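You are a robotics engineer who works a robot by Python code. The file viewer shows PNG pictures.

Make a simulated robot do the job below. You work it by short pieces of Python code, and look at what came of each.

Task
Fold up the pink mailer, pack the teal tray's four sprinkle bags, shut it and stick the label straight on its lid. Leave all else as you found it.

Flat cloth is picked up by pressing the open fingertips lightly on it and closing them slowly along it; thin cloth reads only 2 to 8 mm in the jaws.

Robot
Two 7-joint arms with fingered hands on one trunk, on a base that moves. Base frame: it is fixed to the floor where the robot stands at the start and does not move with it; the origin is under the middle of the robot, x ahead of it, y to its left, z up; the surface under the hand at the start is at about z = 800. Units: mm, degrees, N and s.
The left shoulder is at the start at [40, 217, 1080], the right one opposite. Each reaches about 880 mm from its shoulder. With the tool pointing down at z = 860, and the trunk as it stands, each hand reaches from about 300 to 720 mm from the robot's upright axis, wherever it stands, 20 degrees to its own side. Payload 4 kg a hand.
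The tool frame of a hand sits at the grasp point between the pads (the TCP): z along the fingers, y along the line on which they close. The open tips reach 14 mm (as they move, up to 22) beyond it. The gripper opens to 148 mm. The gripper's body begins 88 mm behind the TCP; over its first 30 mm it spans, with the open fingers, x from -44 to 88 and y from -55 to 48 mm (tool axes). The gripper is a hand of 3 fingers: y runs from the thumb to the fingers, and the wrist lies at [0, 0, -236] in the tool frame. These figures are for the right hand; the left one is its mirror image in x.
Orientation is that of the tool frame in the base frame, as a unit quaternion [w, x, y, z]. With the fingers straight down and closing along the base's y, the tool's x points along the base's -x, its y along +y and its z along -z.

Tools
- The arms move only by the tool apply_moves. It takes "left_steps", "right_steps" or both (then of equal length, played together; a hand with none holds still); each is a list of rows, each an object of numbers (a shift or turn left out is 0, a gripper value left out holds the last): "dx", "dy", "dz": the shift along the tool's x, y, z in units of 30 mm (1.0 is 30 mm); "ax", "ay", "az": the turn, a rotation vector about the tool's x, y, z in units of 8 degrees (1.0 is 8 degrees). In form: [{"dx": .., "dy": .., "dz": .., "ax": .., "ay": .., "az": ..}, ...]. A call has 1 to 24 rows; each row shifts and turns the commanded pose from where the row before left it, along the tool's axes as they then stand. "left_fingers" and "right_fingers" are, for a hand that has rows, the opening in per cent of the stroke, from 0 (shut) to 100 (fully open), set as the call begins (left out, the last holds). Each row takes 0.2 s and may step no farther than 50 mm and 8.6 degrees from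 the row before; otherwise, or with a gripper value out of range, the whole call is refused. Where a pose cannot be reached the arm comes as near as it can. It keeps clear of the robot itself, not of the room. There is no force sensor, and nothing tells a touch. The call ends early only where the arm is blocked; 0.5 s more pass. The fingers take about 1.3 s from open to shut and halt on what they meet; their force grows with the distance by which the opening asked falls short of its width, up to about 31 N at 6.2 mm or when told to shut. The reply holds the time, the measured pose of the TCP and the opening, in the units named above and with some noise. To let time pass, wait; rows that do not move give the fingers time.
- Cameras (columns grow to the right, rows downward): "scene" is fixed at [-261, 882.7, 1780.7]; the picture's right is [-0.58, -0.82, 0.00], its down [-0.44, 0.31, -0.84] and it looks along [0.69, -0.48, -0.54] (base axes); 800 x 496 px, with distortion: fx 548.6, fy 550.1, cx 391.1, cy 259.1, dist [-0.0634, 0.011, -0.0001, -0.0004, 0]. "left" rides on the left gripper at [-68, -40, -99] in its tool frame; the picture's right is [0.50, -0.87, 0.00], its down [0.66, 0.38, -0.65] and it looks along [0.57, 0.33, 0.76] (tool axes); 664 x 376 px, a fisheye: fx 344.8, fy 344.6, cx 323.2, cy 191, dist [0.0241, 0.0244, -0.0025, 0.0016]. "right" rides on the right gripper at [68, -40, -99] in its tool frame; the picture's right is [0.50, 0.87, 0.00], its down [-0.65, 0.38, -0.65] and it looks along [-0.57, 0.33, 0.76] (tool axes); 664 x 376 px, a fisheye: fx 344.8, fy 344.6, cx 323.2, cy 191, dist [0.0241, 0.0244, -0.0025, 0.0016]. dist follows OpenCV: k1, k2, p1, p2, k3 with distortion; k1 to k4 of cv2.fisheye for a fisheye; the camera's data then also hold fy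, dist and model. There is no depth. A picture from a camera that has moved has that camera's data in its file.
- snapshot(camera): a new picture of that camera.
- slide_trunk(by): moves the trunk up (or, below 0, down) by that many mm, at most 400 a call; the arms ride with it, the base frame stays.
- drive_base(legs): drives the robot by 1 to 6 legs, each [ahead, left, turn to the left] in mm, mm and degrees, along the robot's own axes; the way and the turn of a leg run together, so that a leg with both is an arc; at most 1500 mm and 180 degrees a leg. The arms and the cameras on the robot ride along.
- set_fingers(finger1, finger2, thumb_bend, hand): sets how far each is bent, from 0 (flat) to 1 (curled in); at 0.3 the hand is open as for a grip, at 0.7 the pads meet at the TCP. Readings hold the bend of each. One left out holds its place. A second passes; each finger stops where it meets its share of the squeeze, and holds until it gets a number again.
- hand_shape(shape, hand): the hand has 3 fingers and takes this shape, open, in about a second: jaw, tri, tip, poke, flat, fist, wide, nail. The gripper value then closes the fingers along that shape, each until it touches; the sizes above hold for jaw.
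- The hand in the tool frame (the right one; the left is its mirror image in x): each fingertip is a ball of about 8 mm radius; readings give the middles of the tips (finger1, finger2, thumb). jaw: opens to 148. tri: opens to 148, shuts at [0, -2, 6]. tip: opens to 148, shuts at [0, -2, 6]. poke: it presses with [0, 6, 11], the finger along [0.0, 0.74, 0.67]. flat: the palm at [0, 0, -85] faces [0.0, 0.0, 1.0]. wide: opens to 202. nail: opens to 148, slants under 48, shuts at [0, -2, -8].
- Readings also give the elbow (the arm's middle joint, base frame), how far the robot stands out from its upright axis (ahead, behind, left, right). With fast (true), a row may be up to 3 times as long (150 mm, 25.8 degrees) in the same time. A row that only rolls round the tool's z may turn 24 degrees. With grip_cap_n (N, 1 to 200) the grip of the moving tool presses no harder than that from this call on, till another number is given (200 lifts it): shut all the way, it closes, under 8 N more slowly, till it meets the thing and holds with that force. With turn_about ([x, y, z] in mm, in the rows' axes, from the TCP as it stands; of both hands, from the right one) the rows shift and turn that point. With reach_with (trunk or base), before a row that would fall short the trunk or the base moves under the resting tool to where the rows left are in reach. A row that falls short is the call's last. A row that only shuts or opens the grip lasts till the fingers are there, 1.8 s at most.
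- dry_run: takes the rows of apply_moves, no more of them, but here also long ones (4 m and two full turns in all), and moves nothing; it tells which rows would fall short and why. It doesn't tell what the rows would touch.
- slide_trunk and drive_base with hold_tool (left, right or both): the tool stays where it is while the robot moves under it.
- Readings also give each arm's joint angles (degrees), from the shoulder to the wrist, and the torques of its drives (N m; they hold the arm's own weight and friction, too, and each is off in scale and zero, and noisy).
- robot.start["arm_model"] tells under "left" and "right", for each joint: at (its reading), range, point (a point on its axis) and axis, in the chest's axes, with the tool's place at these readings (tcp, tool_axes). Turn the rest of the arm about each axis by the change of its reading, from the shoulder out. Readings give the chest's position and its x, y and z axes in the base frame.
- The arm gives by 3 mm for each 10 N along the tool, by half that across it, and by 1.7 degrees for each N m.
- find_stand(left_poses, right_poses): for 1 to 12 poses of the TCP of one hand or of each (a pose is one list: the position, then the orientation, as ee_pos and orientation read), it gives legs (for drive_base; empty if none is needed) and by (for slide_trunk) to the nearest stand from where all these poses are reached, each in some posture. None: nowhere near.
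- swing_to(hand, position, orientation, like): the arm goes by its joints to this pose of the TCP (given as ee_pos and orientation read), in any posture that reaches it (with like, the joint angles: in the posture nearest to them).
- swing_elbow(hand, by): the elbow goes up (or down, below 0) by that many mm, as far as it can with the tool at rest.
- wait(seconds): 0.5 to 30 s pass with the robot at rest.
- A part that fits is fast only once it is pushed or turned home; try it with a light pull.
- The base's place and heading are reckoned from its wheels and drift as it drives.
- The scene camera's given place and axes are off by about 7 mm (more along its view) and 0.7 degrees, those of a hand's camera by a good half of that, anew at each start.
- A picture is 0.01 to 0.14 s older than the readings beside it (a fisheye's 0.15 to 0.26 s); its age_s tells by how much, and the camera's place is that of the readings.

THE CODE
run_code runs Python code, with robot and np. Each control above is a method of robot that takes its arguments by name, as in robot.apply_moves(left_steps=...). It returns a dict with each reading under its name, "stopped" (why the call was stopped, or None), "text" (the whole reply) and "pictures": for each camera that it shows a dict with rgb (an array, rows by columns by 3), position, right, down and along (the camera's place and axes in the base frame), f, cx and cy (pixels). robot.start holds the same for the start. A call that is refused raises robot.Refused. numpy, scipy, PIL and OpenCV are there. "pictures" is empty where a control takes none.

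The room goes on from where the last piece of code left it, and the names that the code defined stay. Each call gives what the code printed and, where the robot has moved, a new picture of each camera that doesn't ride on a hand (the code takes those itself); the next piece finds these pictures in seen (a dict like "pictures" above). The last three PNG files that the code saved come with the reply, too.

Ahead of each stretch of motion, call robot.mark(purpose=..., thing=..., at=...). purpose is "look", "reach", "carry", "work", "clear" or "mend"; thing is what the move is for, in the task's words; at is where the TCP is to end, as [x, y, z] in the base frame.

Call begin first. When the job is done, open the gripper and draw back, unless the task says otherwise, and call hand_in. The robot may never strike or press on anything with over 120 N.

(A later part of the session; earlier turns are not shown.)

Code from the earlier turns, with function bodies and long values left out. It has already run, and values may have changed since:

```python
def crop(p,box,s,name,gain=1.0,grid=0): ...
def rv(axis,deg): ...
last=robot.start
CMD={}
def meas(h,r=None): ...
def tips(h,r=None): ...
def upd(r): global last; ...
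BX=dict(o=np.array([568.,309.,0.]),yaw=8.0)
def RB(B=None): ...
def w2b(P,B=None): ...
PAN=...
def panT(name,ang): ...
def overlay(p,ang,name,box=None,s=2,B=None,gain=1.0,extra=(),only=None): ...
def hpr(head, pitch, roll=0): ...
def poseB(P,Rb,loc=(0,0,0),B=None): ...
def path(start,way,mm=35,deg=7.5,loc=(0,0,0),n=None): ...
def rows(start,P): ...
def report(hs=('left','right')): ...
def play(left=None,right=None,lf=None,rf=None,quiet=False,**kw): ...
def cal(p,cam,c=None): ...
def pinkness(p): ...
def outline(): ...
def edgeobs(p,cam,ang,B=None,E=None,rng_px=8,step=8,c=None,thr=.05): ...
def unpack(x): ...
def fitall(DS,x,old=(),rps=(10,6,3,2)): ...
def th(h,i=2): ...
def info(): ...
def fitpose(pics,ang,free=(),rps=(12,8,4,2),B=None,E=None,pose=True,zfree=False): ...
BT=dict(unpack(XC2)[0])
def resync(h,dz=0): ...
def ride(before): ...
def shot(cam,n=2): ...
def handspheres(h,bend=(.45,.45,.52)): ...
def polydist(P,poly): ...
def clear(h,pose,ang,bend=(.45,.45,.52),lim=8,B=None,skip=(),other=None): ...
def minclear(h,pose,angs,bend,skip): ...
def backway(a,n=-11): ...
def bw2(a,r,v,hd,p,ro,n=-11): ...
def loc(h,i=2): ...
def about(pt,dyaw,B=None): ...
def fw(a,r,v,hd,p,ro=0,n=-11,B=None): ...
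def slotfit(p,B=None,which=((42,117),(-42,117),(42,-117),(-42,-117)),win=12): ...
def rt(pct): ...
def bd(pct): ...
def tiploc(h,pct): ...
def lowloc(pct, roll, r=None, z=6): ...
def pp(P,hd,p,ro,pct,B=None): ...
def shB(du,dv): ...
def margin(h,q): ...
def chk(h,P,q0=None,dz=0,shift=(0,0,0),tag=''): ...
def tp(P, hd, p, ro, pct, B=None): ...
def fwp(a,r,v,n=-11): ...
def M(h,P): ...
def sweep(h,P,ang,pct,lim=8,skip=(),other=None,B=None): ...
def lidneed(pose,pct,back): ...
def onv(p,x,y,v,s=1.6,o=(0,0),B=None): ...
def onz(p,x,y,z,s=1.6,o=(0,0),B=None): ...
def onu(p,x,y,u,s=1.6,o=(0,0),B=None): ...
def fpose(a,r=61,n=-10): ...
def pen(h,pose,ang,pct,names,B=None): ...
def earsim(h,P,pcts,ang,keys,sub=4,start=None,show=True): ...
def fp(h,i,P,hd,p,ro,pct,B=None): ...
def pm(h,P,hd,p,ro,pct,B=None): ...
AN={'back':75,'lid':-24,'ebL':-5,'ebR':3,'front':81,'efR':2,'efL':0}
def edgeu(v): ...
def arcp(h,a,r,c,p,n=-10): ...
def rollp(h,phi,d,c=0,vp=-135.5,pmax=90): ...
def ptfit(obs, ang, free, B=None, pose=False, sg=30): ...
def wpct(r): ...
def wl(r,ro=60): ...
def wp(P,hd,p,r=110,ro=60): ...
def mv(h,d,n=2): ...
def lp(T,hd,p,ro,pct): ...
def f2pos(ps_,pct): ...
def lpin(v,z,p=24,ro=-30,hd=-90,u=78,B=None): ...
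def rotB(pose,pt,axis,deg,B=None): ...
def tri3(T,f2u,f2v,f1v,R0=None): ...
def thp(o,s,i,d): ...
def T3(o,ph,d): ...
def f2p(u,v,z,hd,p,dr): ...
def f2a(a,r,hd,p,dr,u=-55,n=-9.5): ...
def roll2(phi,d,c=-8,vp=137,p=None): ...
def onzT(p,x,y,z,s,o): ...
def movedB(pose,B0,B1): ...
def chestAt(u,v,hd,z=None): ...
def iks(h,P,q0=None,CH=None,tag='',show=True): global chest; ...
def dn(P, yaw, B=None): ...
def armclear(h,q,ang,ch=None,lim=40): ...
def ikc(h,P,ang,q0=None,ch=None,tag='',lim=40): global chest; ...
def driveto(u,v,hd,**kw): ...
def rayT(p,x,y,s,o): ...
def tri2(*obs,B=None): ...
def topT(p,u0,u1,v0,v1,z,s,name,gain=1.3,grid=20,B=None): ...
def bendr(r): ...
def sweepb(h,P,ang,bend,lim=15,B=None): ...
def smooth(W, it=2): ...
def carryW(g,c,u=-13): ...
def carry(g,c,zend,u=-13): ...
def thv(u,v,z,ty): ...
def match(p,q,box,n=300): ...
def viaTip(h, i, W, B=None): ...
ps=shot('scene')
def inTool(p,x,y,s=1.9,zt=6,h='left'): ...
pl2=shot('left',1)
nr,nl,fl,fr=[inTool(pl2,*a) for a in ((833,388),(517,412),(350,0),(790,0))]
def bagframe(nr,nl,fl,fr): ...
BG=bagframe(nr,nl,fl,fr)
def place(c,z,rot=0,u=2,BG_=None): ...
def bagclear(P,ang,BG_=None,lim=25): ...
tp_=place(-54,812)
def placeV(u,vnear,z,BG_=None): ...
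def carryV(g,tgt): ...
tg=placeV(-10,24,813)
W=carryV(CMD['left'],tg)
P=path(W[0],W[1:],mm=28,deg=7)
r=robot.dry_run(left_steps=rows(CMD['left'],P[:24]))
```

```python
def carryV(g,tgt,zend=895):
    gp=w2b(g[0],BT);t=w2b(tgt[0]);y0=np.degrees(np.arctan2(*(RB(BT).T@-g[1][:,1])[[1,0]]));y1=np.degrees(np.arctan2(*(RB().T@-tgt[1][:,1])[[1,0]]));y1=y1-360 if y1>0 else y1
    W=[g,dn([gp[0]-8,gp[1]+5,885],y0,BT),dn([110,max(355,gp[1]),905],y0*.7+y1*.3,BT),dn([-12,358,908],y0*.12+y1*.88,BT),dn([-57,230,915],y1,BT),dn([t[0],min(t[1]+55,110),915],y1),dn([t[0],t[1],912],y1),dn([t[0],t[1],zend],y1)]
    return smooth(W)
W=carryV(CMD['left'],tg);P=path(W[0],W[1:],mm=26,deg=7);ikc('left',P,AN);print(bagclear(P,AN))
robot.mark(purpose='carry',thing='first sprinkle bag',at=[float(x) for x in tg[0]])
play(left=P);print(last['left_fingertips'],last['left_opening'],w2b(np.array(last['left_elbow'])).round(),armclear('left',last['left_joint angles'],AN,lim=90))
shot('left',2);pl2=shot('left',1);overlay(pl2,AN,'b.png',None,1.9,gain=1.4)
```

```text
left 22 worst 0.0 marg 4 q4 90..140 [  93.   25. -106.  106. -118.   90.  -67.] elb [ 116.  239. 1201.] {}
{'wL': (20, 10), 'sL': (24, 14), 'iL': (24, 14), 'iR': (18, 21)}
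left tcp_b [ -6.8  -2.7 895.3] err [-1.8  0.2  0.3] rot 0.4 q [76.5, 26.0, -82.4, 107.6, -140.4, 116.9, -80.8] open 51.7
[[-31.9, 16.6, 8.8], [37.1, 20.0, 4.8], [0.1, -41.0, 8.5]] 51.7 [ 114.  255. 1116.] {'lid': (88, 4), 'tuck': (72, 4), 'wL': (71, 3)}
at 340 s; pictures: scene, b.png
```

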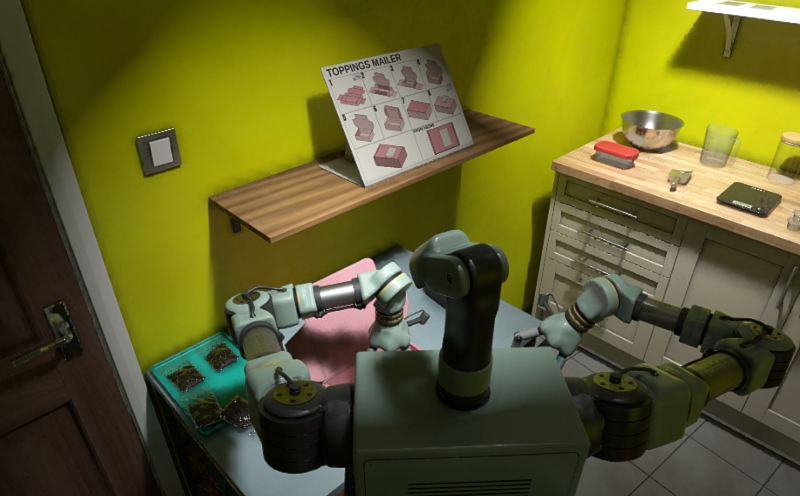

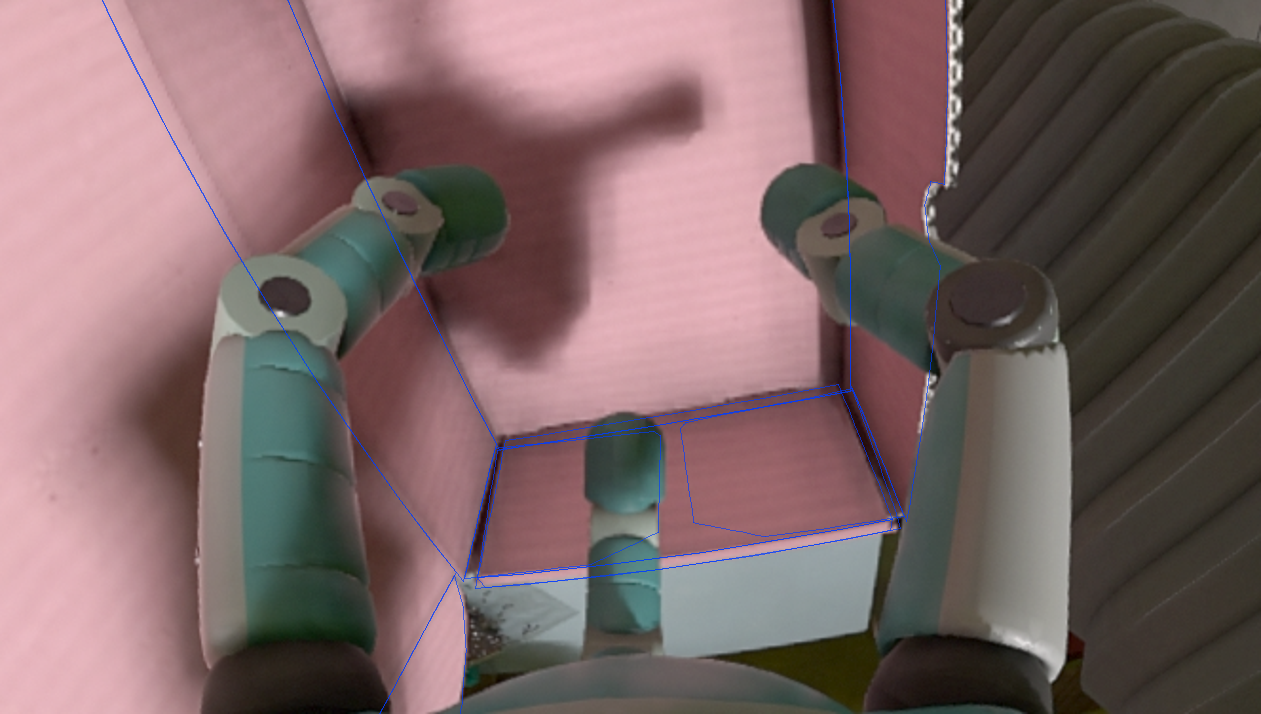

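```python
ps=shot('scene',4);crop(ps,(140,320,290,470),7,'a.png',gain=1.7)
topT(ps,0,430,180,440,810,2.6,'b.png',gain=1.7)
pl2=shot('left',3);crop(pl2,(220,280,340,376),8,'c.png',gain=1.4)
```

```text
at 340 s; pictures: a.png, b.png, c.png
```

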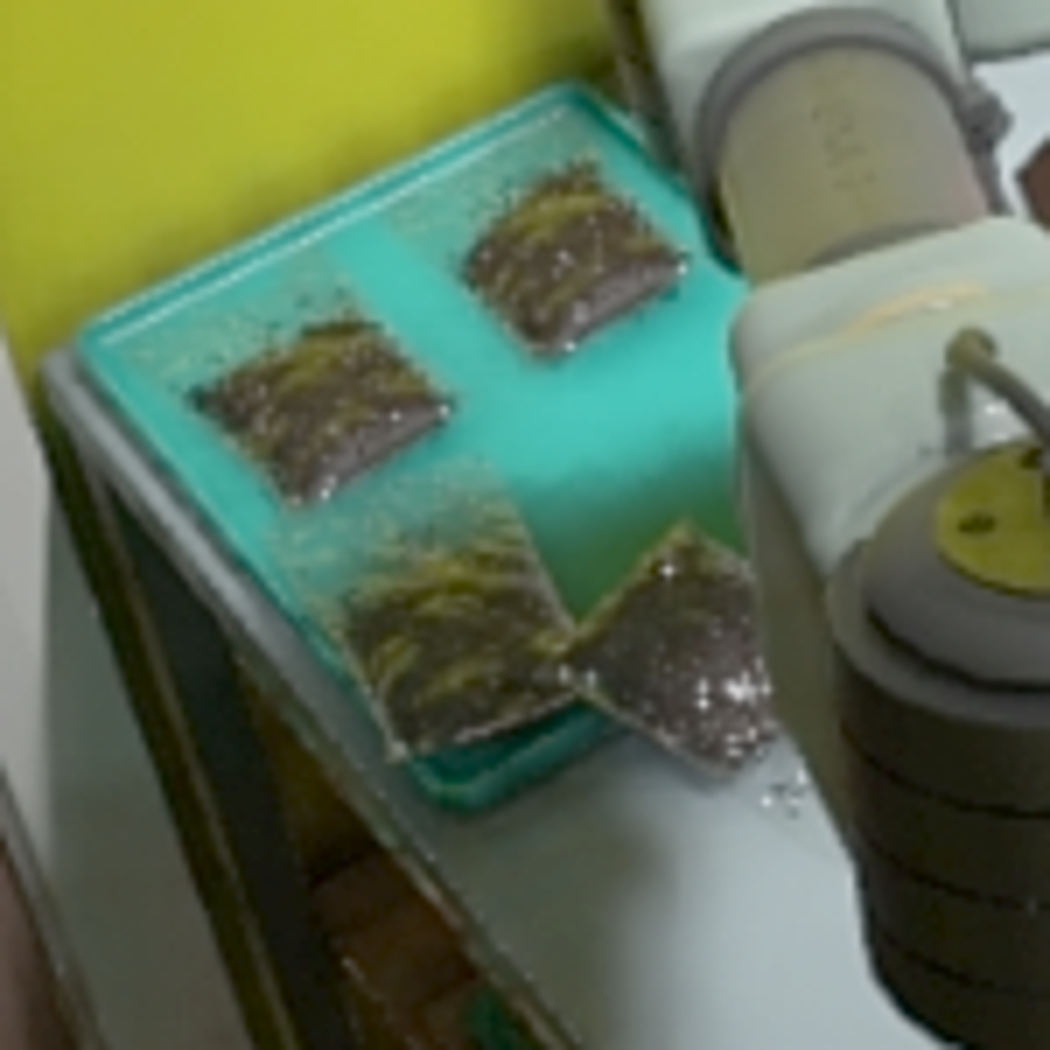

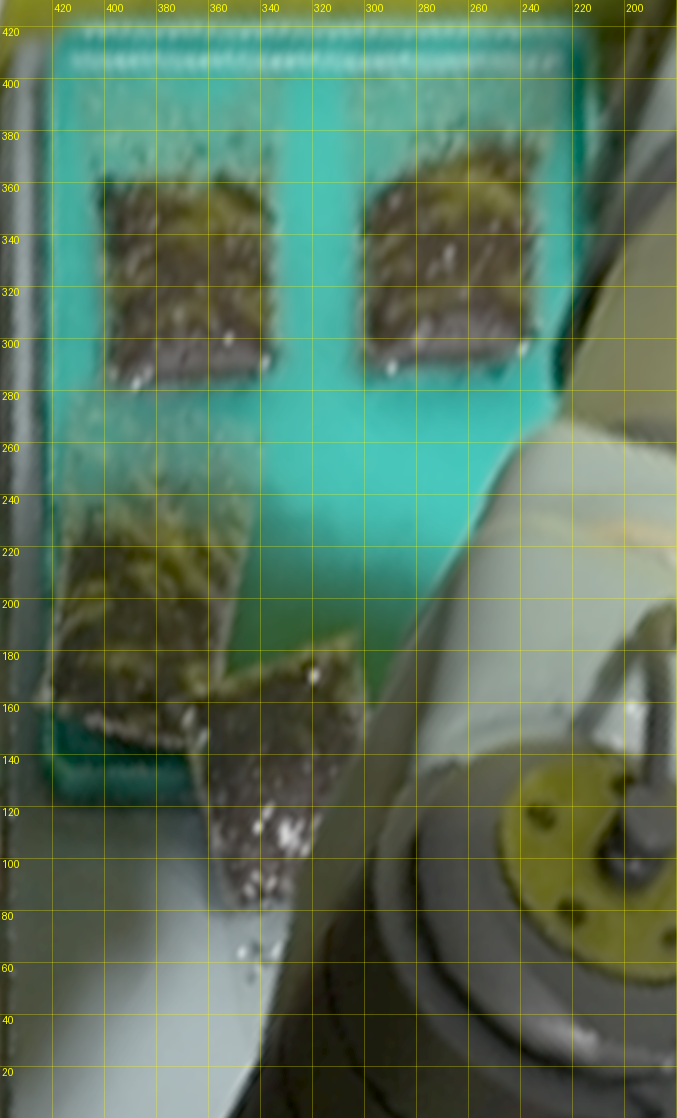

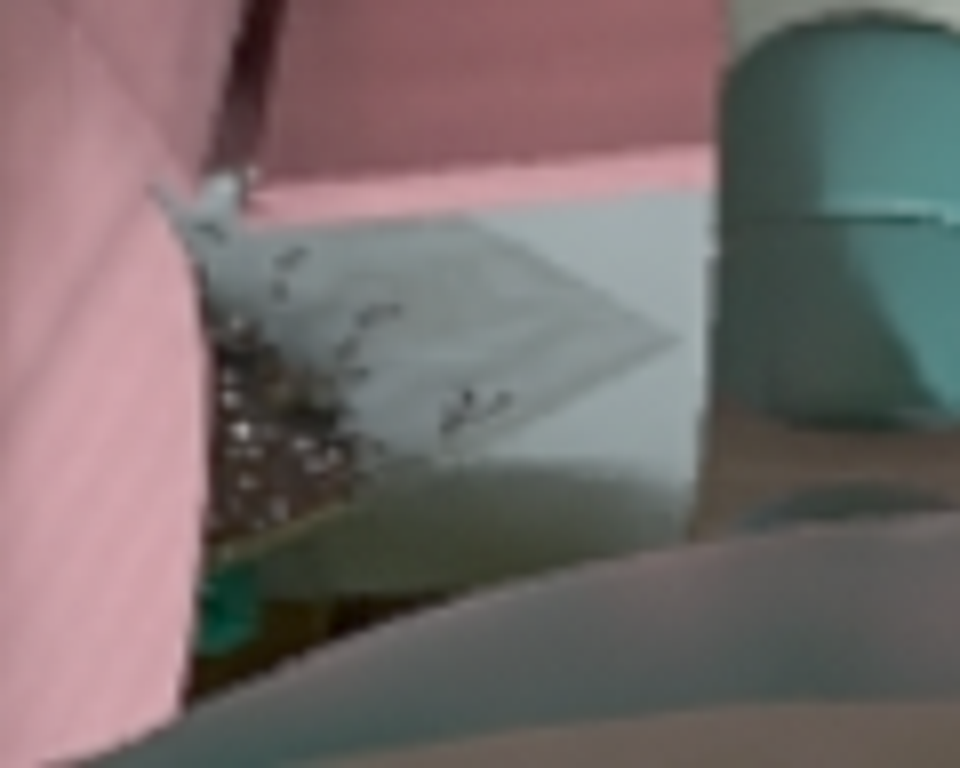

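```python
hv=dn([140,305,885],110,BT)
W=[CMD['left'],dn([-12,20,915],-160),dn([-25,120,925],-135),dn([-62,240,930],-80,BT),dn([-10,345,925],-10,BT),dn([90,345,910],65,BT),hv]
W=smooth(W);P=path(W[0],W[1:],mm=30,deg=12)
ikc('left',P,AN);print(sweepb('left',P,AN,bd(95),30))
r=robot.dry_run(left_steps=rows(CMD['left'],P[:24]));print(len(P),r['text'][:300])
```

```text
left 25 worst 0.0 marg 3 q4 104..141 [  71.   69.  -79.  104. -130.  103.  154.] elb [ 106.  517. 1148.] {}
{'th2~front': (27, 0), 'thT~front': (22, 0), 'f2T~sL': (28, 0), 'f2T~iL': (28, 0), 'f2T~oL': (29, 1), 'f12~wL': (29, 5), 'f1T~wL': (28, 5), 'th2~wL': (19, 11), 'thT~wL': (21, 11), 'th1~wL': (26, 11)}
25 every row is in reach
left fingertips at the last pose, as now bent (base frame): [[618.0, 620.0, 886.0], [685.0, 638.0, 889.0], [632.0, 685.0, 885.0]]
at 340 s; pictures: scene
```

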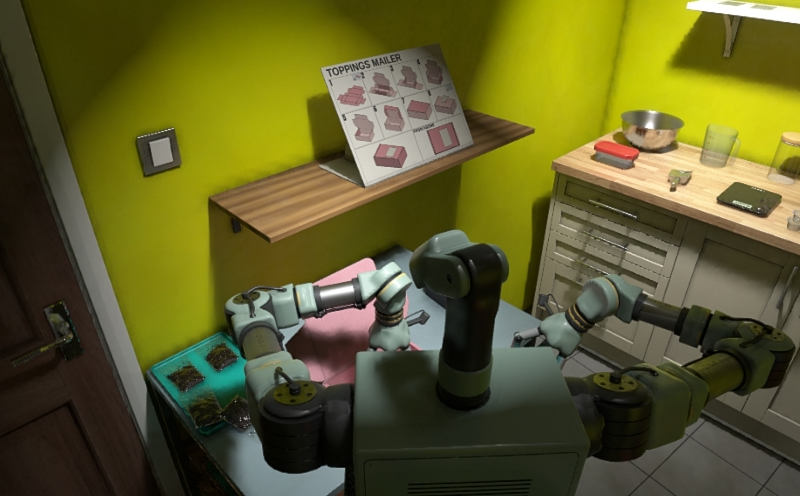

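```python
hv=dn([120,310,880],108,BT)
W=smooth([CMD['left'],dn([-12,20,915],-160),dn([-25,120,925],-135),dn([-62,240,930],-80,BT),dn([-15,348,925],-10,BT),dn([80,345,905],65,BT),hv]);P=path(W[0],W[1:],n=24,mm=30,deg=12)
robot.mark(purpose='mend',thing='dropped sprinkle bag',at=[float(x) for x in hv[0]])
play(left=P,lf=95,fast=True);print(last['left_fingertips'],last['left_opening'])
shot('left',1);plA=shot('left',3);crop(plA,(0,0,664,376),1.9,'b.png',gain=1.6);topT(plA,30,300,200,440,812,4,'a.png',gain=1.6)
ps=shot('scene',3);crop(ps,(140,320,290,470),7,'c.png',gain=1.7)
```

```text
left tcp_b [180.8 262.2 882.1] err [-1.4  1.4  2.1] rot 0.0 q [40.0, 63.8, -37.0, 110.3, -152.2, 127.5, 139.4] open 139.1
[[-67.6, 39.3, 5.8], [67.2, 39.0, 5.9], [-0.3, -79.0, 5.7]] 139.1
at 346 s; pictures: scene, b.png, a.png, c.png
```

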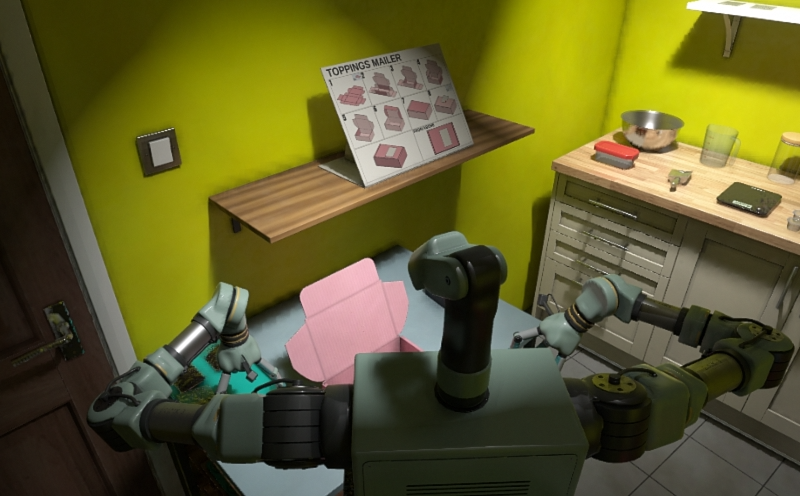

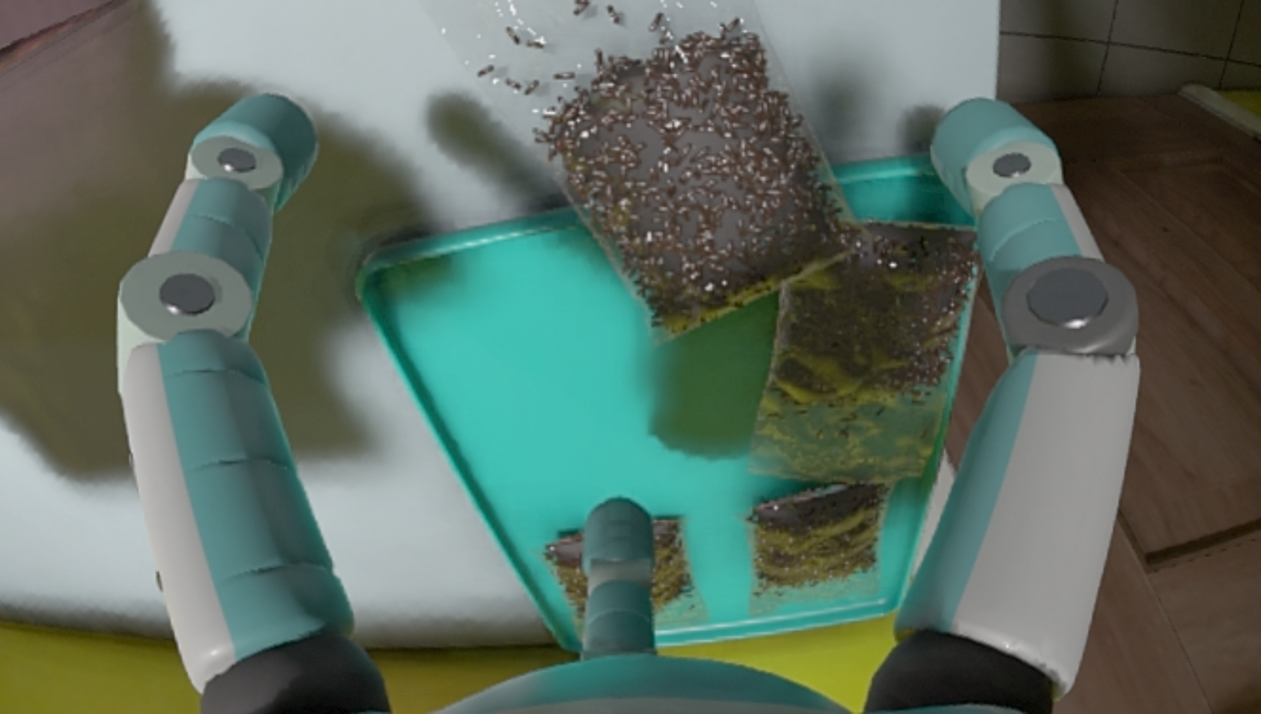

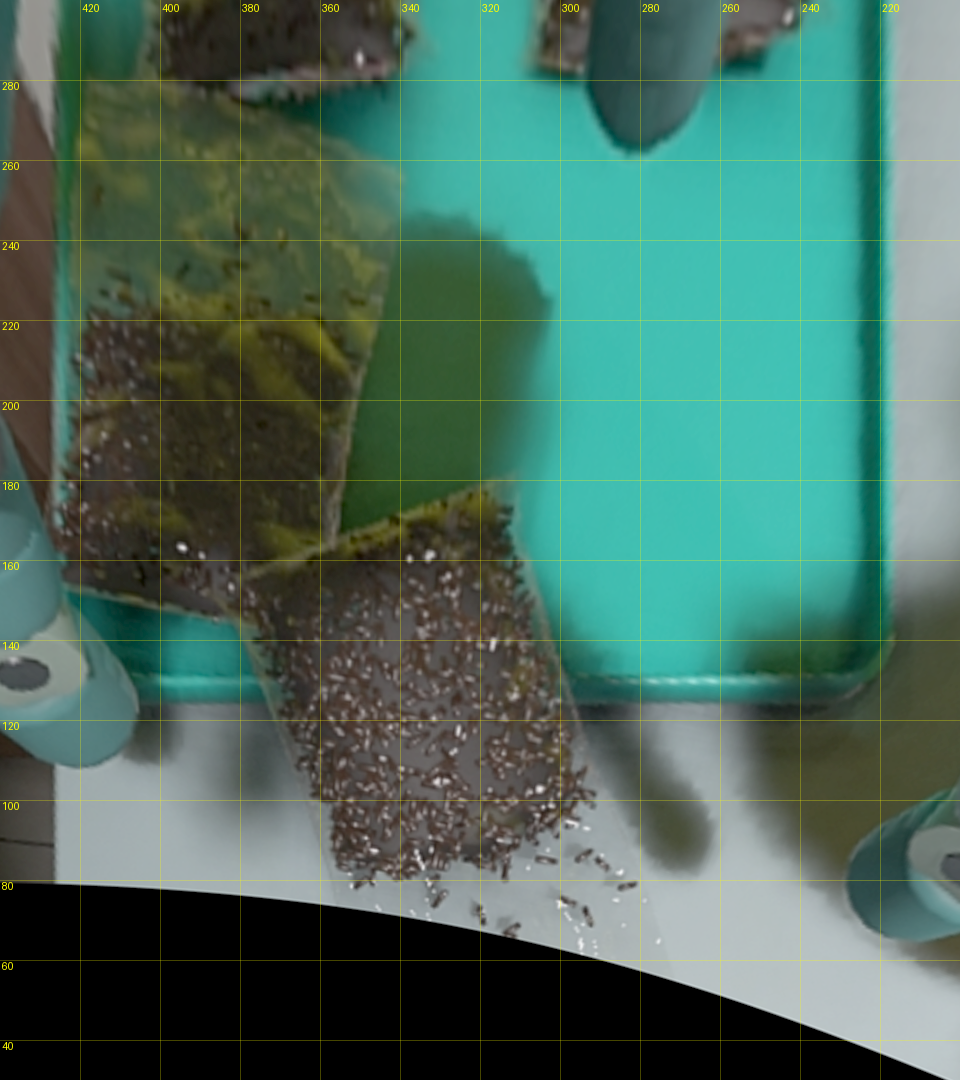

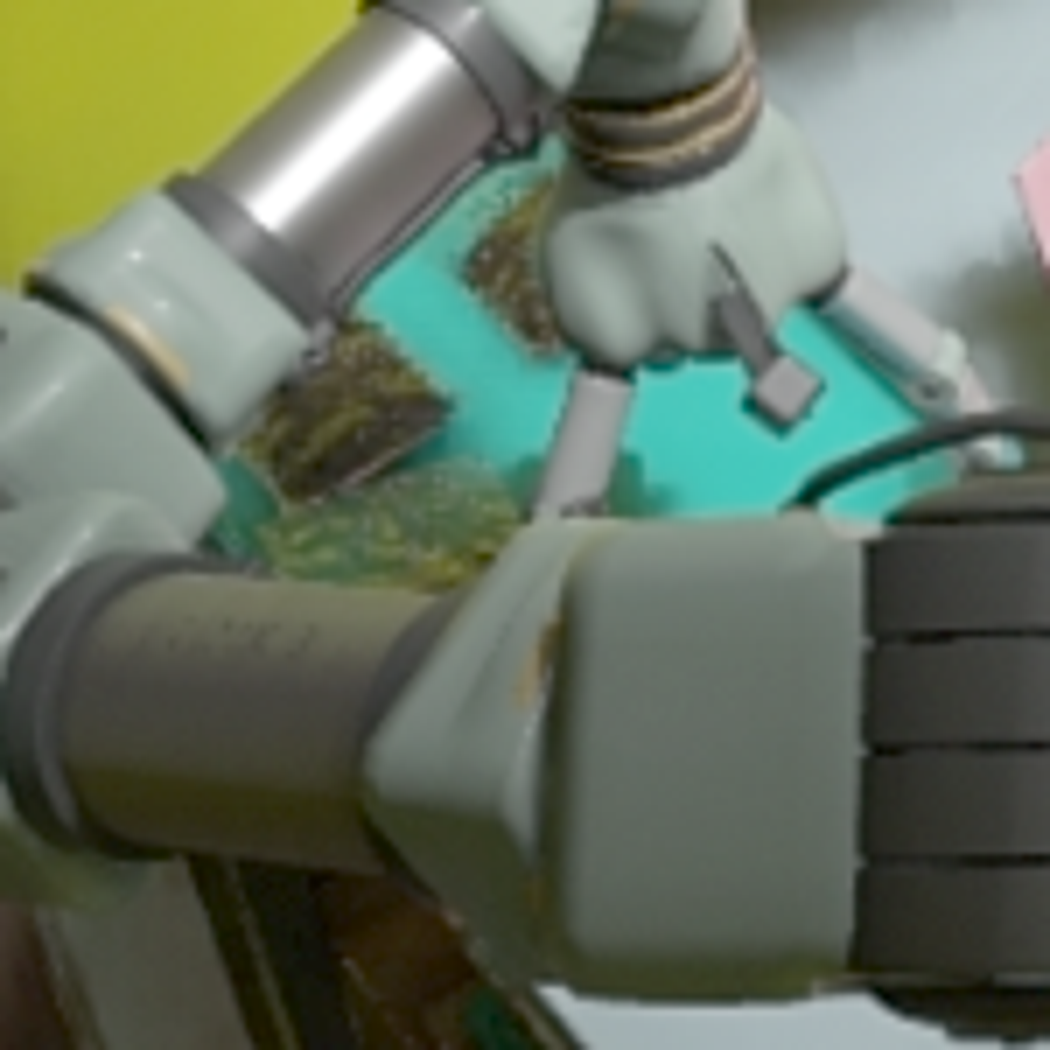

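```python
o7=(140,320)
c1=tri2((ps,686,520,7,o7),(plA,660,341,1.9,(0,0)));c2=tri2((ps,558,665,7,o7),(plA,862,246,1.9,(0,0)));print(c1,c2)
print('lip corners on table',onzT(pl2,680,340,801,8,(220,280)),onzT(pl2,470,218,801,8,(220,280)))
print('nearL lip right',tri2((ps,490,458,7,o7),(plA,750,470,1.9,(0,0))))
print('farR near corners',tri2((ps,545,365,7,o7),(plA,684,518,1.9,(0,0))))
print('farL near corners',tri2((ps,452,405,7,o7),(plA,748,513,1.9,(0,0))),tri2((ps,295,512,7,o7),(plA,890,482,1.9,(0,0))))
print('rim corner',tri2((ps,462,805,7,o7),(plA,950,158,1.9,(0,0))))
print(w2b(np.array(last['left_elbow'])).round())
for z in (805,812,820):print(z,[onzT(plA,x,y,z,1.9,(0,0))[:2].tolist() for x,y in ((420,0),(545,170),(752,0),(800,120))])
```

```text
(array([154.7, 315.8, 843.4]), [0.1, 0.1]) (array([137.7, 375.3, 834.9]), [1.3, 1.3])
lip corners on table [ 25. 336. 801.] [ 44. 293. 801.]
nearL lip right (array([253.8, 339.4, 814. ]), [0.6, 0.6])
farR near corners (array([268.7, 308.2, 824.5]), [2.1, 2.1])
farL near corners (array([286.9, 336.6, 812.6]), [1.2, 1.2]) (array([274.9, 401.2, 816. ]), [0.3, 0.3])
rim corner (array([131.8, 416.6, 804.5]), [1.3, 1.3])
[  87.  524. 1068.]
805 [[56.0, 270.0], [114.0, 290.0], [75.0, 357.0], [112.0, 367.0]]
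812 [[55.0, 272.0], [111.0, 291.0], [73.0, 356.0], [109.0, 365.0]]
820 [[54.0, 274.0], [108.0, 293.0], [72.0, 354.0], [106.0, 363.0]]
at 346 s; pictures: none, as the robot has not moved
```

```python
def graspP(c,yaw,tilt=0,B=None):
    # c: middle of the plane of the tips; tilt about the closing axis, + raises the f2 side
    R=hpr(yaw,90,180)@rv([0,1,0],tilt);return poseB(c,R,(0,0,6),B or BT)
g=graspP([119,304.6,814],109.7,4);print(w2b(g[0]+tiploc('left',95)@g[1].T,BT).round(1))
robot.mark(purpose='mend',thing='dropped sprinkle bag',at=[float(x) for x in g[0]])
upd(robot.swing_elbow(hand='left',by=110));print(w2b(np.array(last['left_elbow'])).round());report(('left',))
```

```text
[[ 68.5 244.9 809.3]
 [195.9 290.5 818.7]
 [ 92.6 378.3 814. ]]
[ 108.  528. 1174.]
left tcp_b [181.2 261.  881.8] err [-0.9  0.2  1.8] rot 0.0 q [86.3, 71.3, -98.9, 110.4, -123.8, 93.9, 161.4] open 139.1
at 348 s; pictures: scene
```

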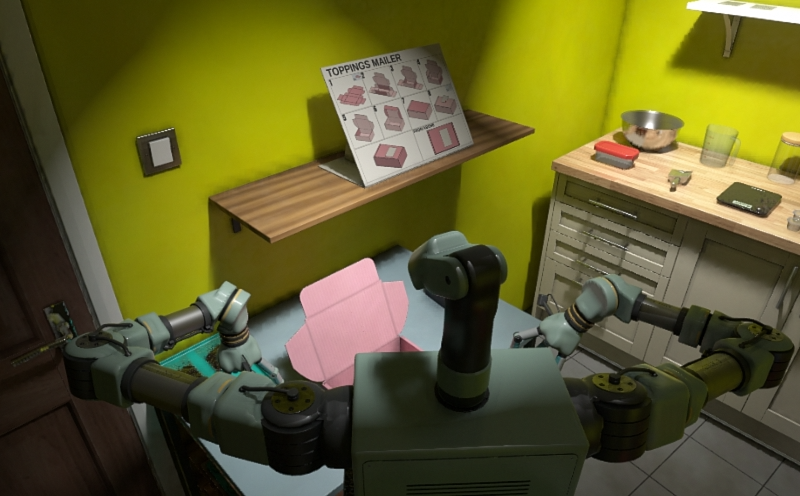

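```python
def toM(h,pose,f=1.0):
    # command that brings the measured TCP to this pose, given the present offset
    return (pose[0]-f*(meas(h)[0]-CMD[h][0]),pose[1])
g2=toM('left',g);P=path(CMD['left'],[(g2[0]+[0,0,35],g2[1])],n=2)+path((g2[0]+[0,0,35],g2[1]),[g2],n=3)
print({k:v for k,v in sweepb('left',P,AN,bd(95),30).items() if 'table' not in k})
play(left=P,grip_cap_n=15);print(w2b(tips('left'),BT).round(1))
shot('left',1);pl=shot('left',2);crop(pl,(0,0,664,376),1.9,'b.png',gain=1.6);topT(pl,30,300,200,440,820,4,'a.png',gain=1.6)
```

```text
{}
left tcp_b [183.3 257.1 818.6] err [1.5 2.  0.4] rot 0.1 q [77.6, 68.0, -99.8, 109.1, -131.1, 86.3, 171.2] open 139.1
[[ 71.2 246.7 808. ]
 [197.7 292.2 817.4]
 [ 94.6 380.7 813. ]]
at 349 s; pictures: scene, b.png, a.png
```

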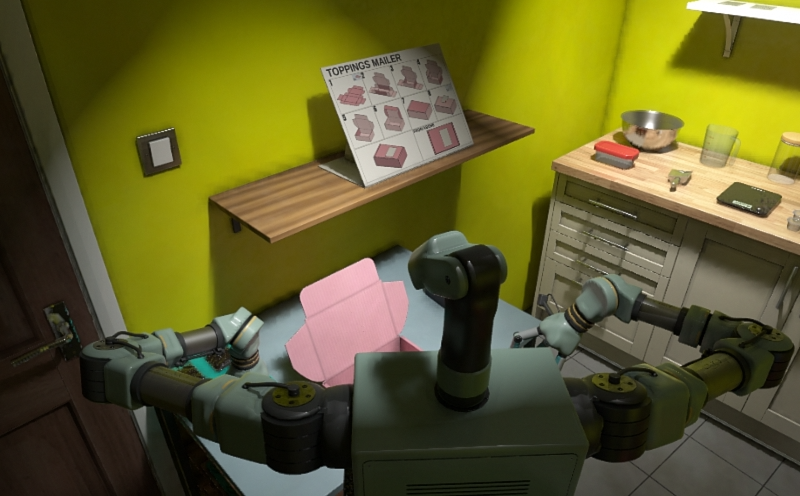

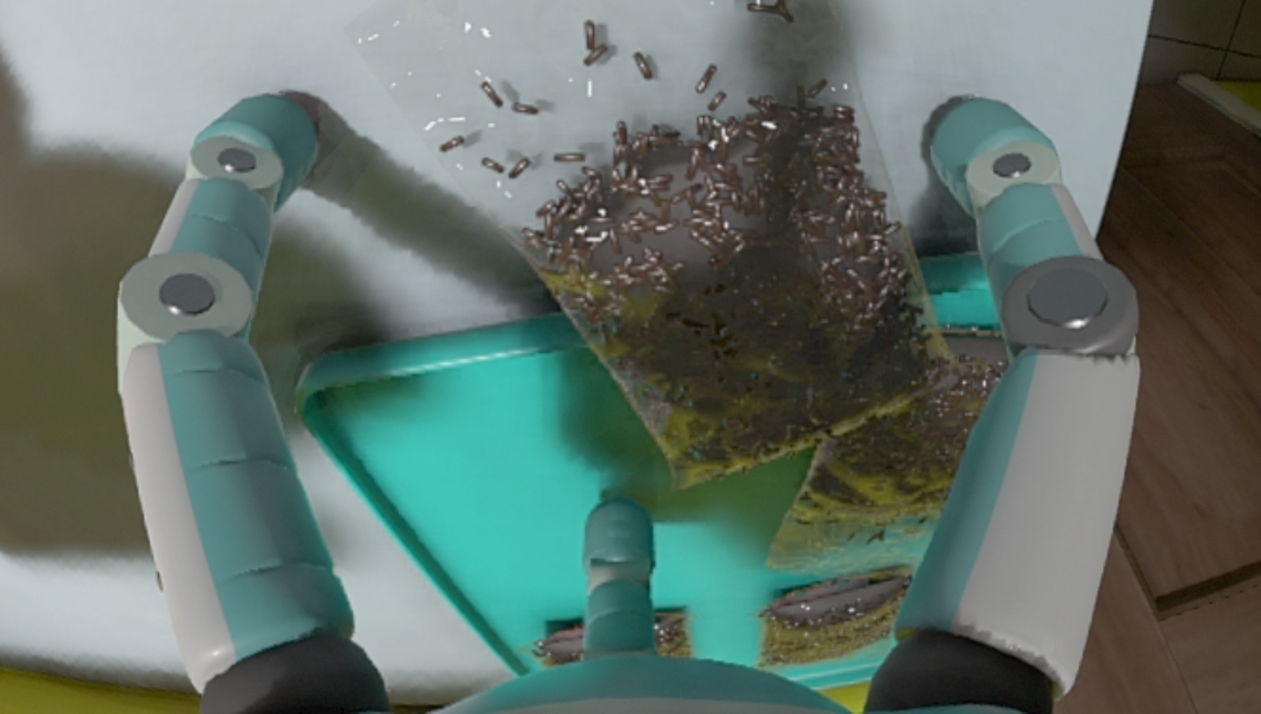

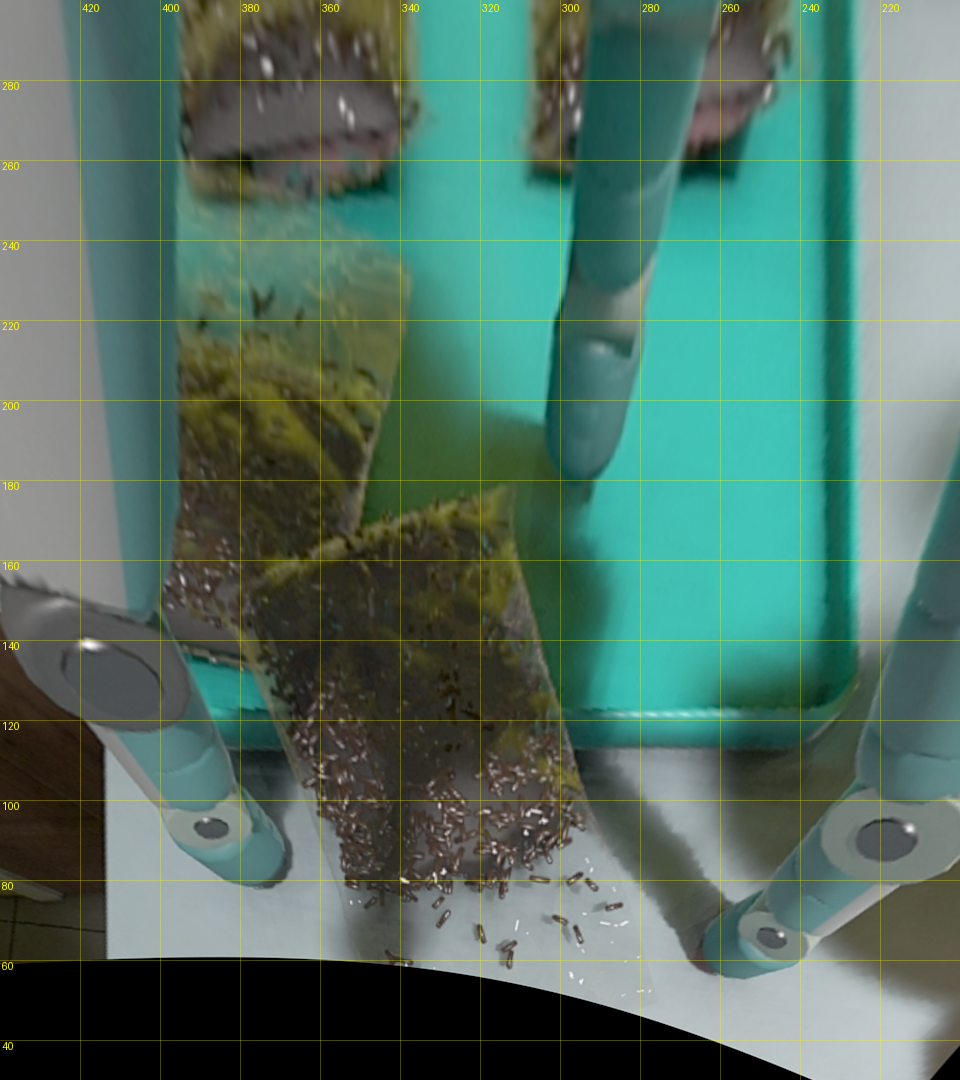

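```python
P=mv('left',[0,-1.5,1.5],1)
play(left=P+[P[-1]]*6,lf=0);print(last['left_fingertips'],last['left_opening'])
for i in range(4):
    o=last['left_opening'];upd(robot.wait(seconds=0.8));print(last['left_fingertips'],last['left_opening'])
    if abs(o-last['left_opening'])<.5:break
pl=shot('left',1);crop(pl,(0,0,664,376),1.9,'b.png',gain=1.6);print(w2b(tips('left'),BT).round(1))
```

```text
left tcp_b [180.7 255.1 820.7] err [-1.1  1.5  1. ] rot 0.1 q [77.8, 67.8, -99.7, 109.3, -131.1, 86.6, 171.3] open 92.6
[[-46.9, 27.5, 6.2], [41.8, 23.8, 6.3], [-0.1, -58.8, 6.0]] 92.6
[[-47.1, 28.1, 6.5], [33.5, 18.9, 6.2], [-0.1, -58.8, 6.0]] 87.3
[[-47.1, 28.1, 6.5], [22.7, 13.2, 5.8], [-0.1, -58.8, 6.0]] 81.6
[[-39.3, 23.0, 4.7], [8.3, 3.8, 1.7], [0.6, -47.4, 6.4]] 63.3
[[-37.8, 23.1, 4.7], [7.6, 3.4, 3.0], [-0.3, -46.9, 5.4]] 61.6
[[ 91.9 269.4 814.6]
 [127.8 303.2 819.5]
 [103.5 347.9 816.7]]
at 355 s; pictures: scene, b.png
```

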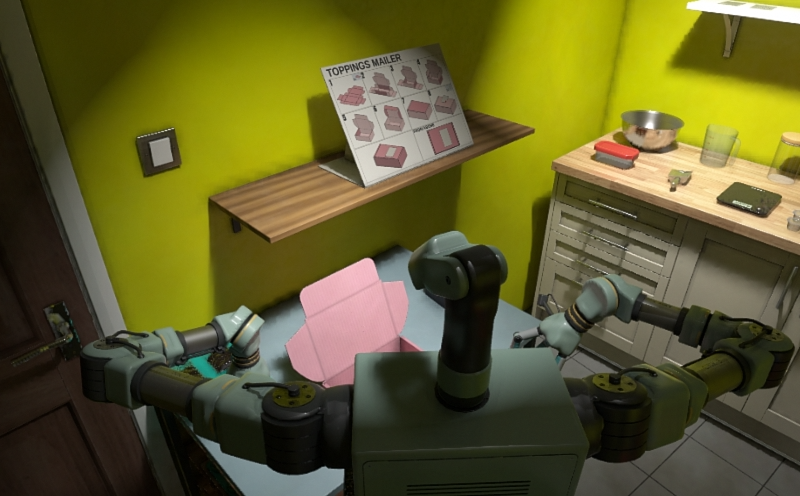

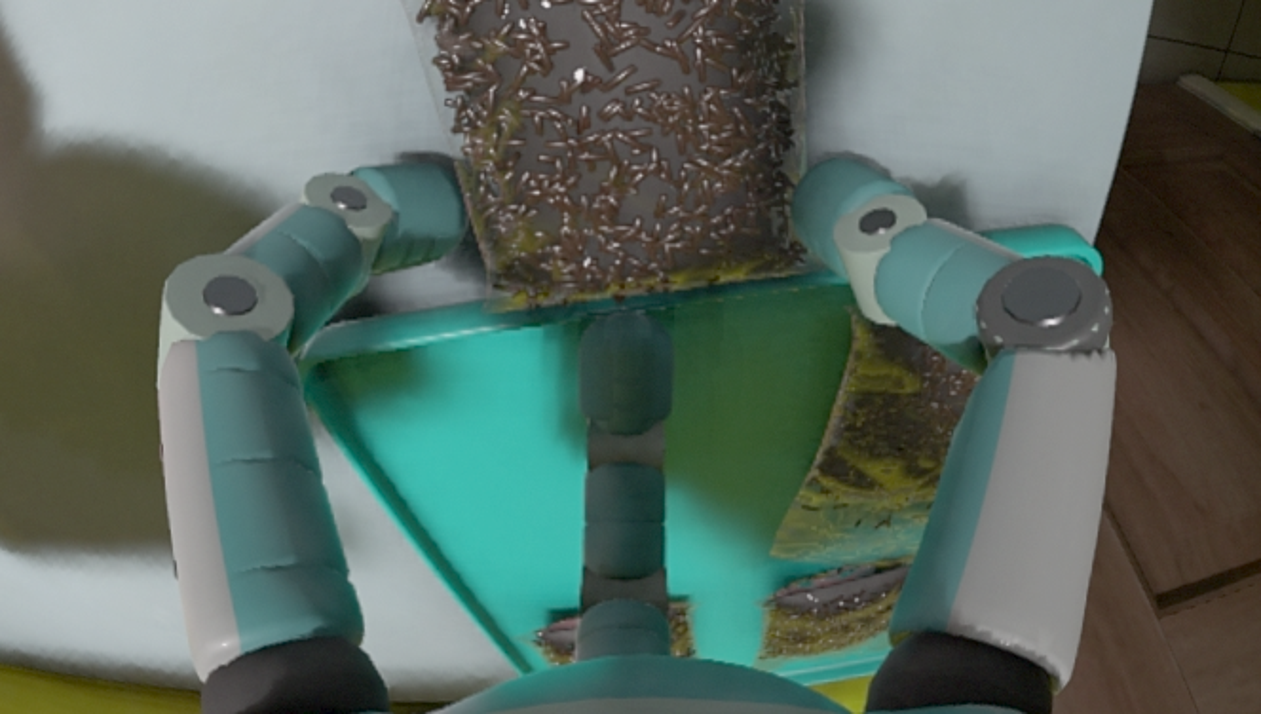

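```python
pl=shot('left',2)
for z in (810,814):
    C=[onzT(pl,x,y,z,1.9,(0,0)) for x,y in ((487,313),(815,272),(402,0),(803,0))];print(z,[c[:2].tolist() for c in C])
topT(pl,0,220,220,420,812,4.5,'a.png',gain=1.6)
```

```text
810 [[119.0, 275.0], [121.0, 348.0], [49.0, 279.0], [62.0, 346.0]]
814 [[116.0, 276.0], [118.0, 347.0], [49.0, 281.0], [61.0, 345.0]]
at 355 s; pictures: a.png
```

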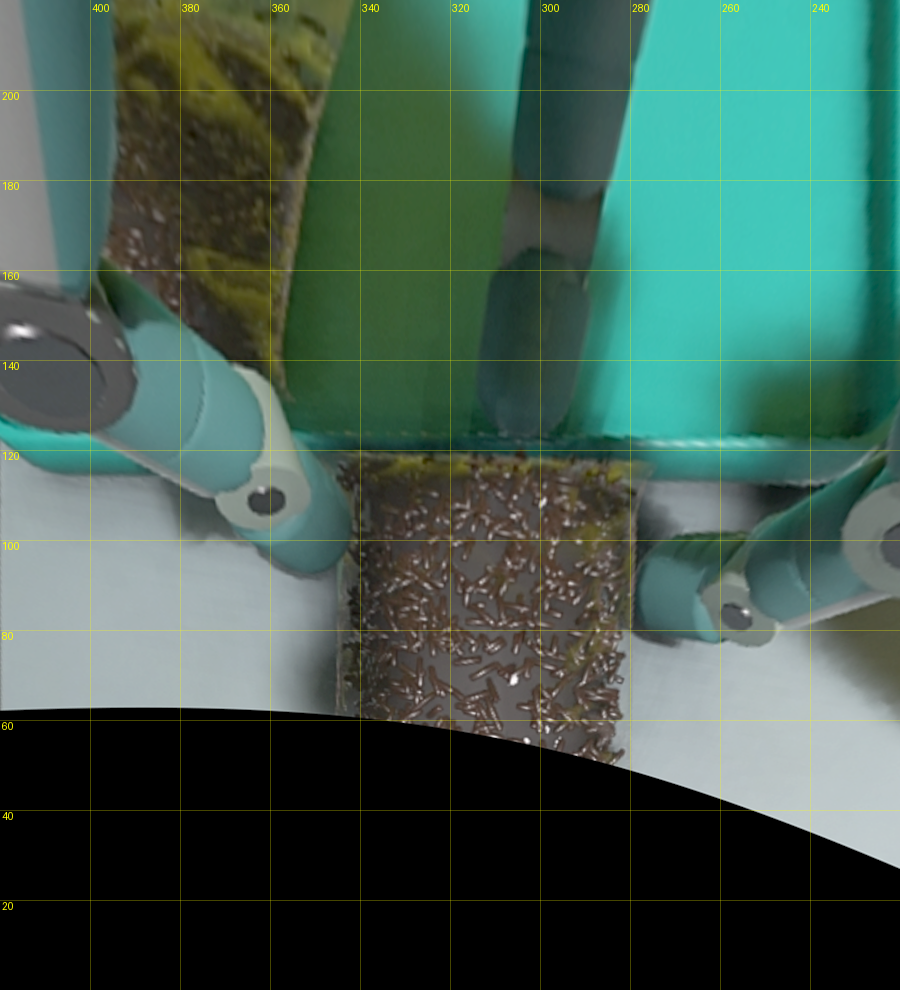

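```python
g=graspP([56,297.5,808.5],90,0);g2=toM('left',g,.7)
a=(CMD['left'][0]+[0,0,3],CMD['left'][1]);a2=(CMD['left'][0]+[0,0,14],CMD['left'][1]);b=(g2[0]+[0,0,22],g2[1])
P=[CMD['left'],CMD['left'],a]+path(a,[a2],n=1)+path(a2,[b],n=4)+path(b,[g2],n=3)
ikc('left',P,AN);print({k:v for k,v in sweepb('left',P,AN,bd(80),30).items() if 'table' not in k})
robot.mark(purpose='mend',thing='dropped sprinkle bag',at=[float(x) for x in g[0]])
play(left=P,lf=82);print(w2b(tips('left'),BT).round(1))
shot('left',1);pl=shot('left',2);crop(pl,(0,0,664,376),1.9,'b.png',gain=1.6);topT(pl,-30,190,220,420,810,4.5,'a.png',gain=1.6)
```

```text
left 11 worst 0.0 marg 7 q4 108..119 [  50.   67.  -68.  117. -141.  100.  150.] elb [  92.  522. 1091.] {'wL': (28, 7, 10)}
{}
left tcp_b [114.9 247.9 816.3] err [-3.5  0.5  3.4] rot 0.2 q [78.0, 68.2, -103.0, 119.2, -130.8, 84.6, 161.5] open 121.0
[[ -6.3 262.9 810.6]
 [112.2 263.4 809.9]
 [ 52.7 366.1 810.9]]
at 358 s; pictures: scene, b.png, a.png
```

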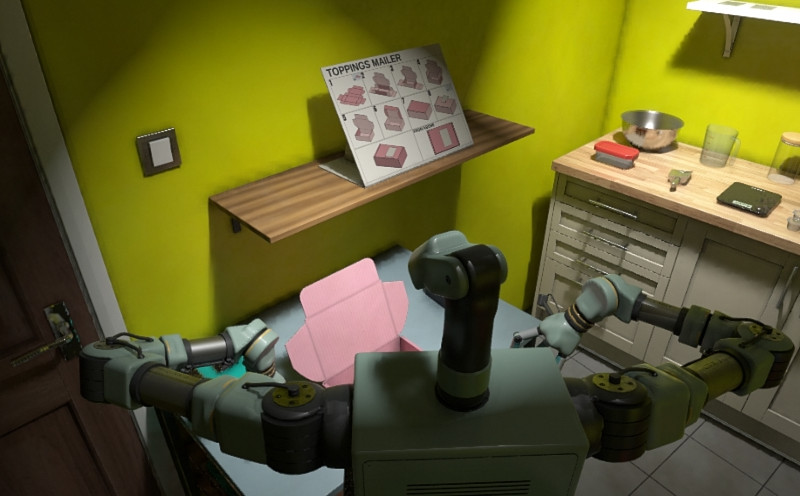

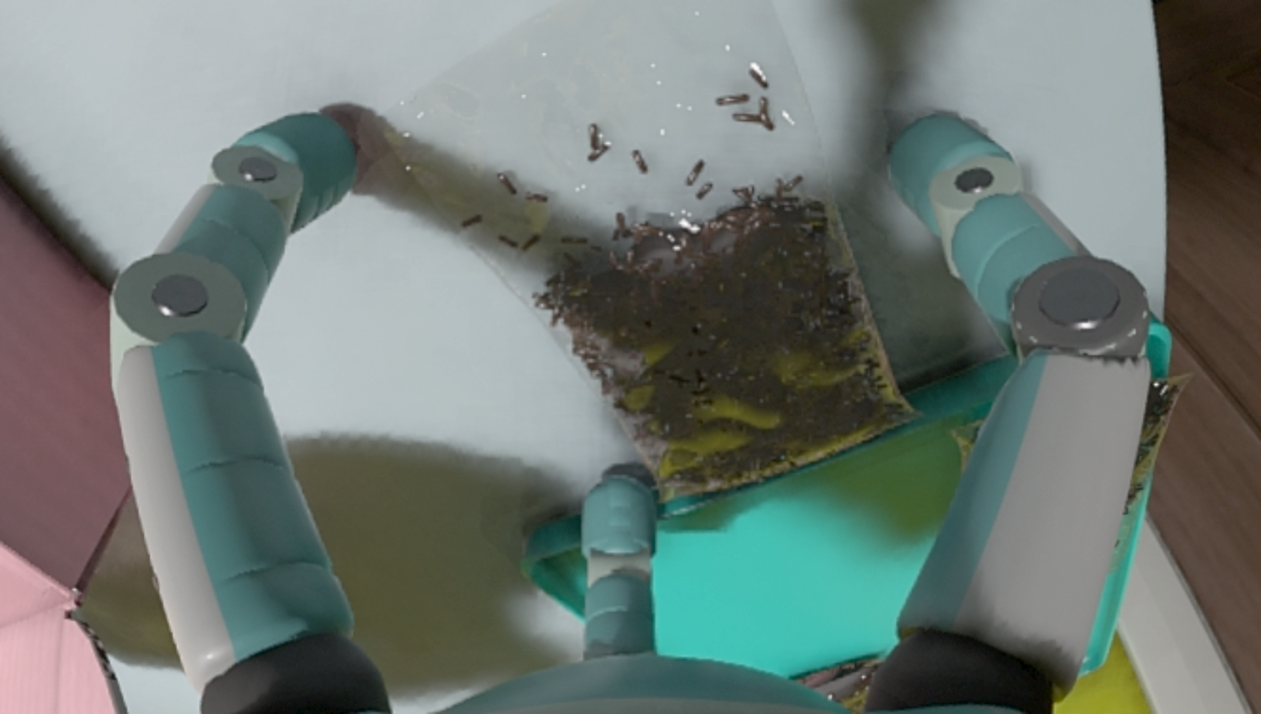

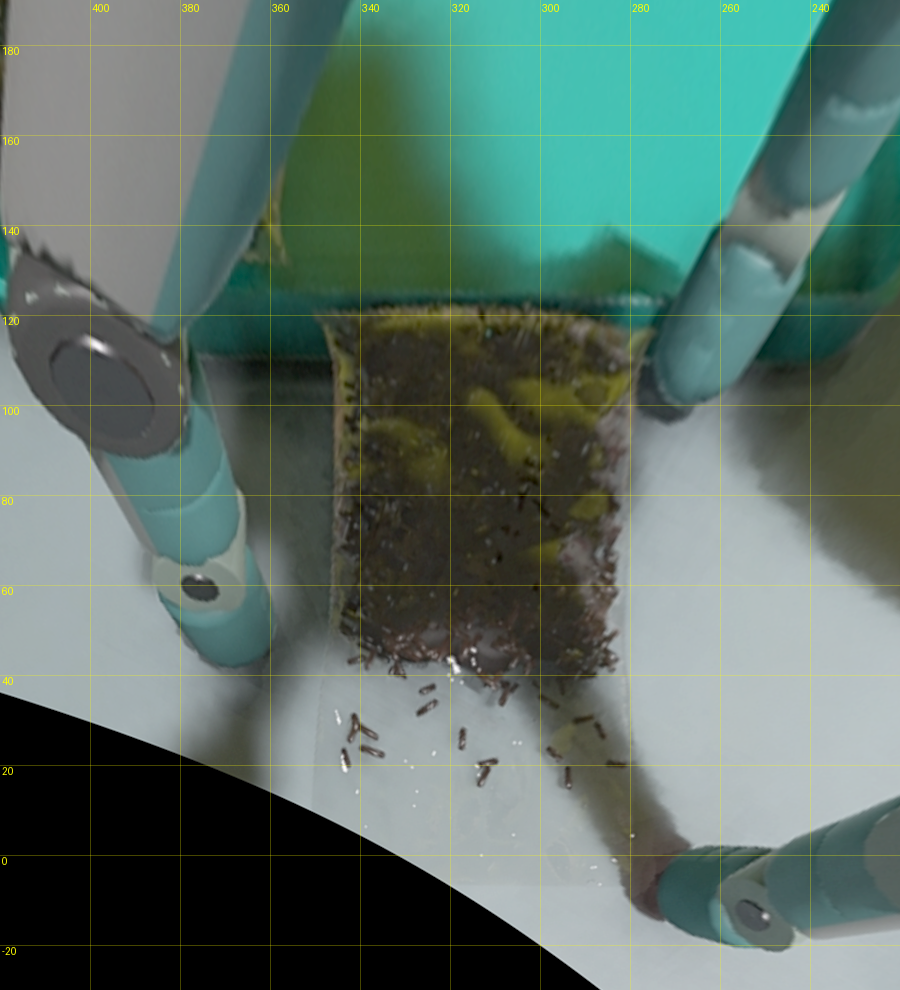

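```python
P=mv('left',[2.5,0,-0.5],1)
play(left=P+[P[-1]]*4,lf=0);print(last['left_fingertips'],last['left_opening'])
for i in range(4):
    o=np.array(last['left_fingertips']);upd(robot.wait(seconds=0.7));print(last['left_fingertips'],last['left_opening'])
    if np.abs(o-last['left_fingertips']).max()<1.2:break
pl=shot('left',1);crop(pl,(0,0,664,376),1.9,'b.png',gain=1.6);print(w2b(tips('left'),BT).round(1));topT(pl,-30,190,220,420,810,4.5,'a.png',gain=1.6)
```

```text
left tcp_b [117.3 247.3 814.4] err [-3.6 -0.1  2. ] rot 0.3 q [77.9, 68.0, -102.9, 118.6, -130.6, 84.4, 161.2] open 94.6
[[-40.9, 24.1, 6.5], [47.9, 27.8, 6.5], [-0.1, -64.7, 5.7]] 94.6
[[-37.3, 20.7, 6.7], [48.1, 28.2, 6.6], [-0.1, -64.7, 5.7]] 92.0
[[-33.3, 21.3, 6.2], [48.1, 28.2, 6.6], [0.3, -66.1, 6.1]] 90.6
[[-31.4, 20.5, 6.1], [48.1, 28.2, 6.6], [0.3, -66.1, 6.1]] 88.9
[[-30.4, 20.5, 7.2], [48.1, 28.2, 6.6], [0.9, -65.7, 4.9]] 87.4
[[ 25.1 276.2 809.4]
 [103.6 268.5 809.6]
 [ 56.4 362.4 811.4]]
at 362 s; pictures: scene, b.png, a.png
```

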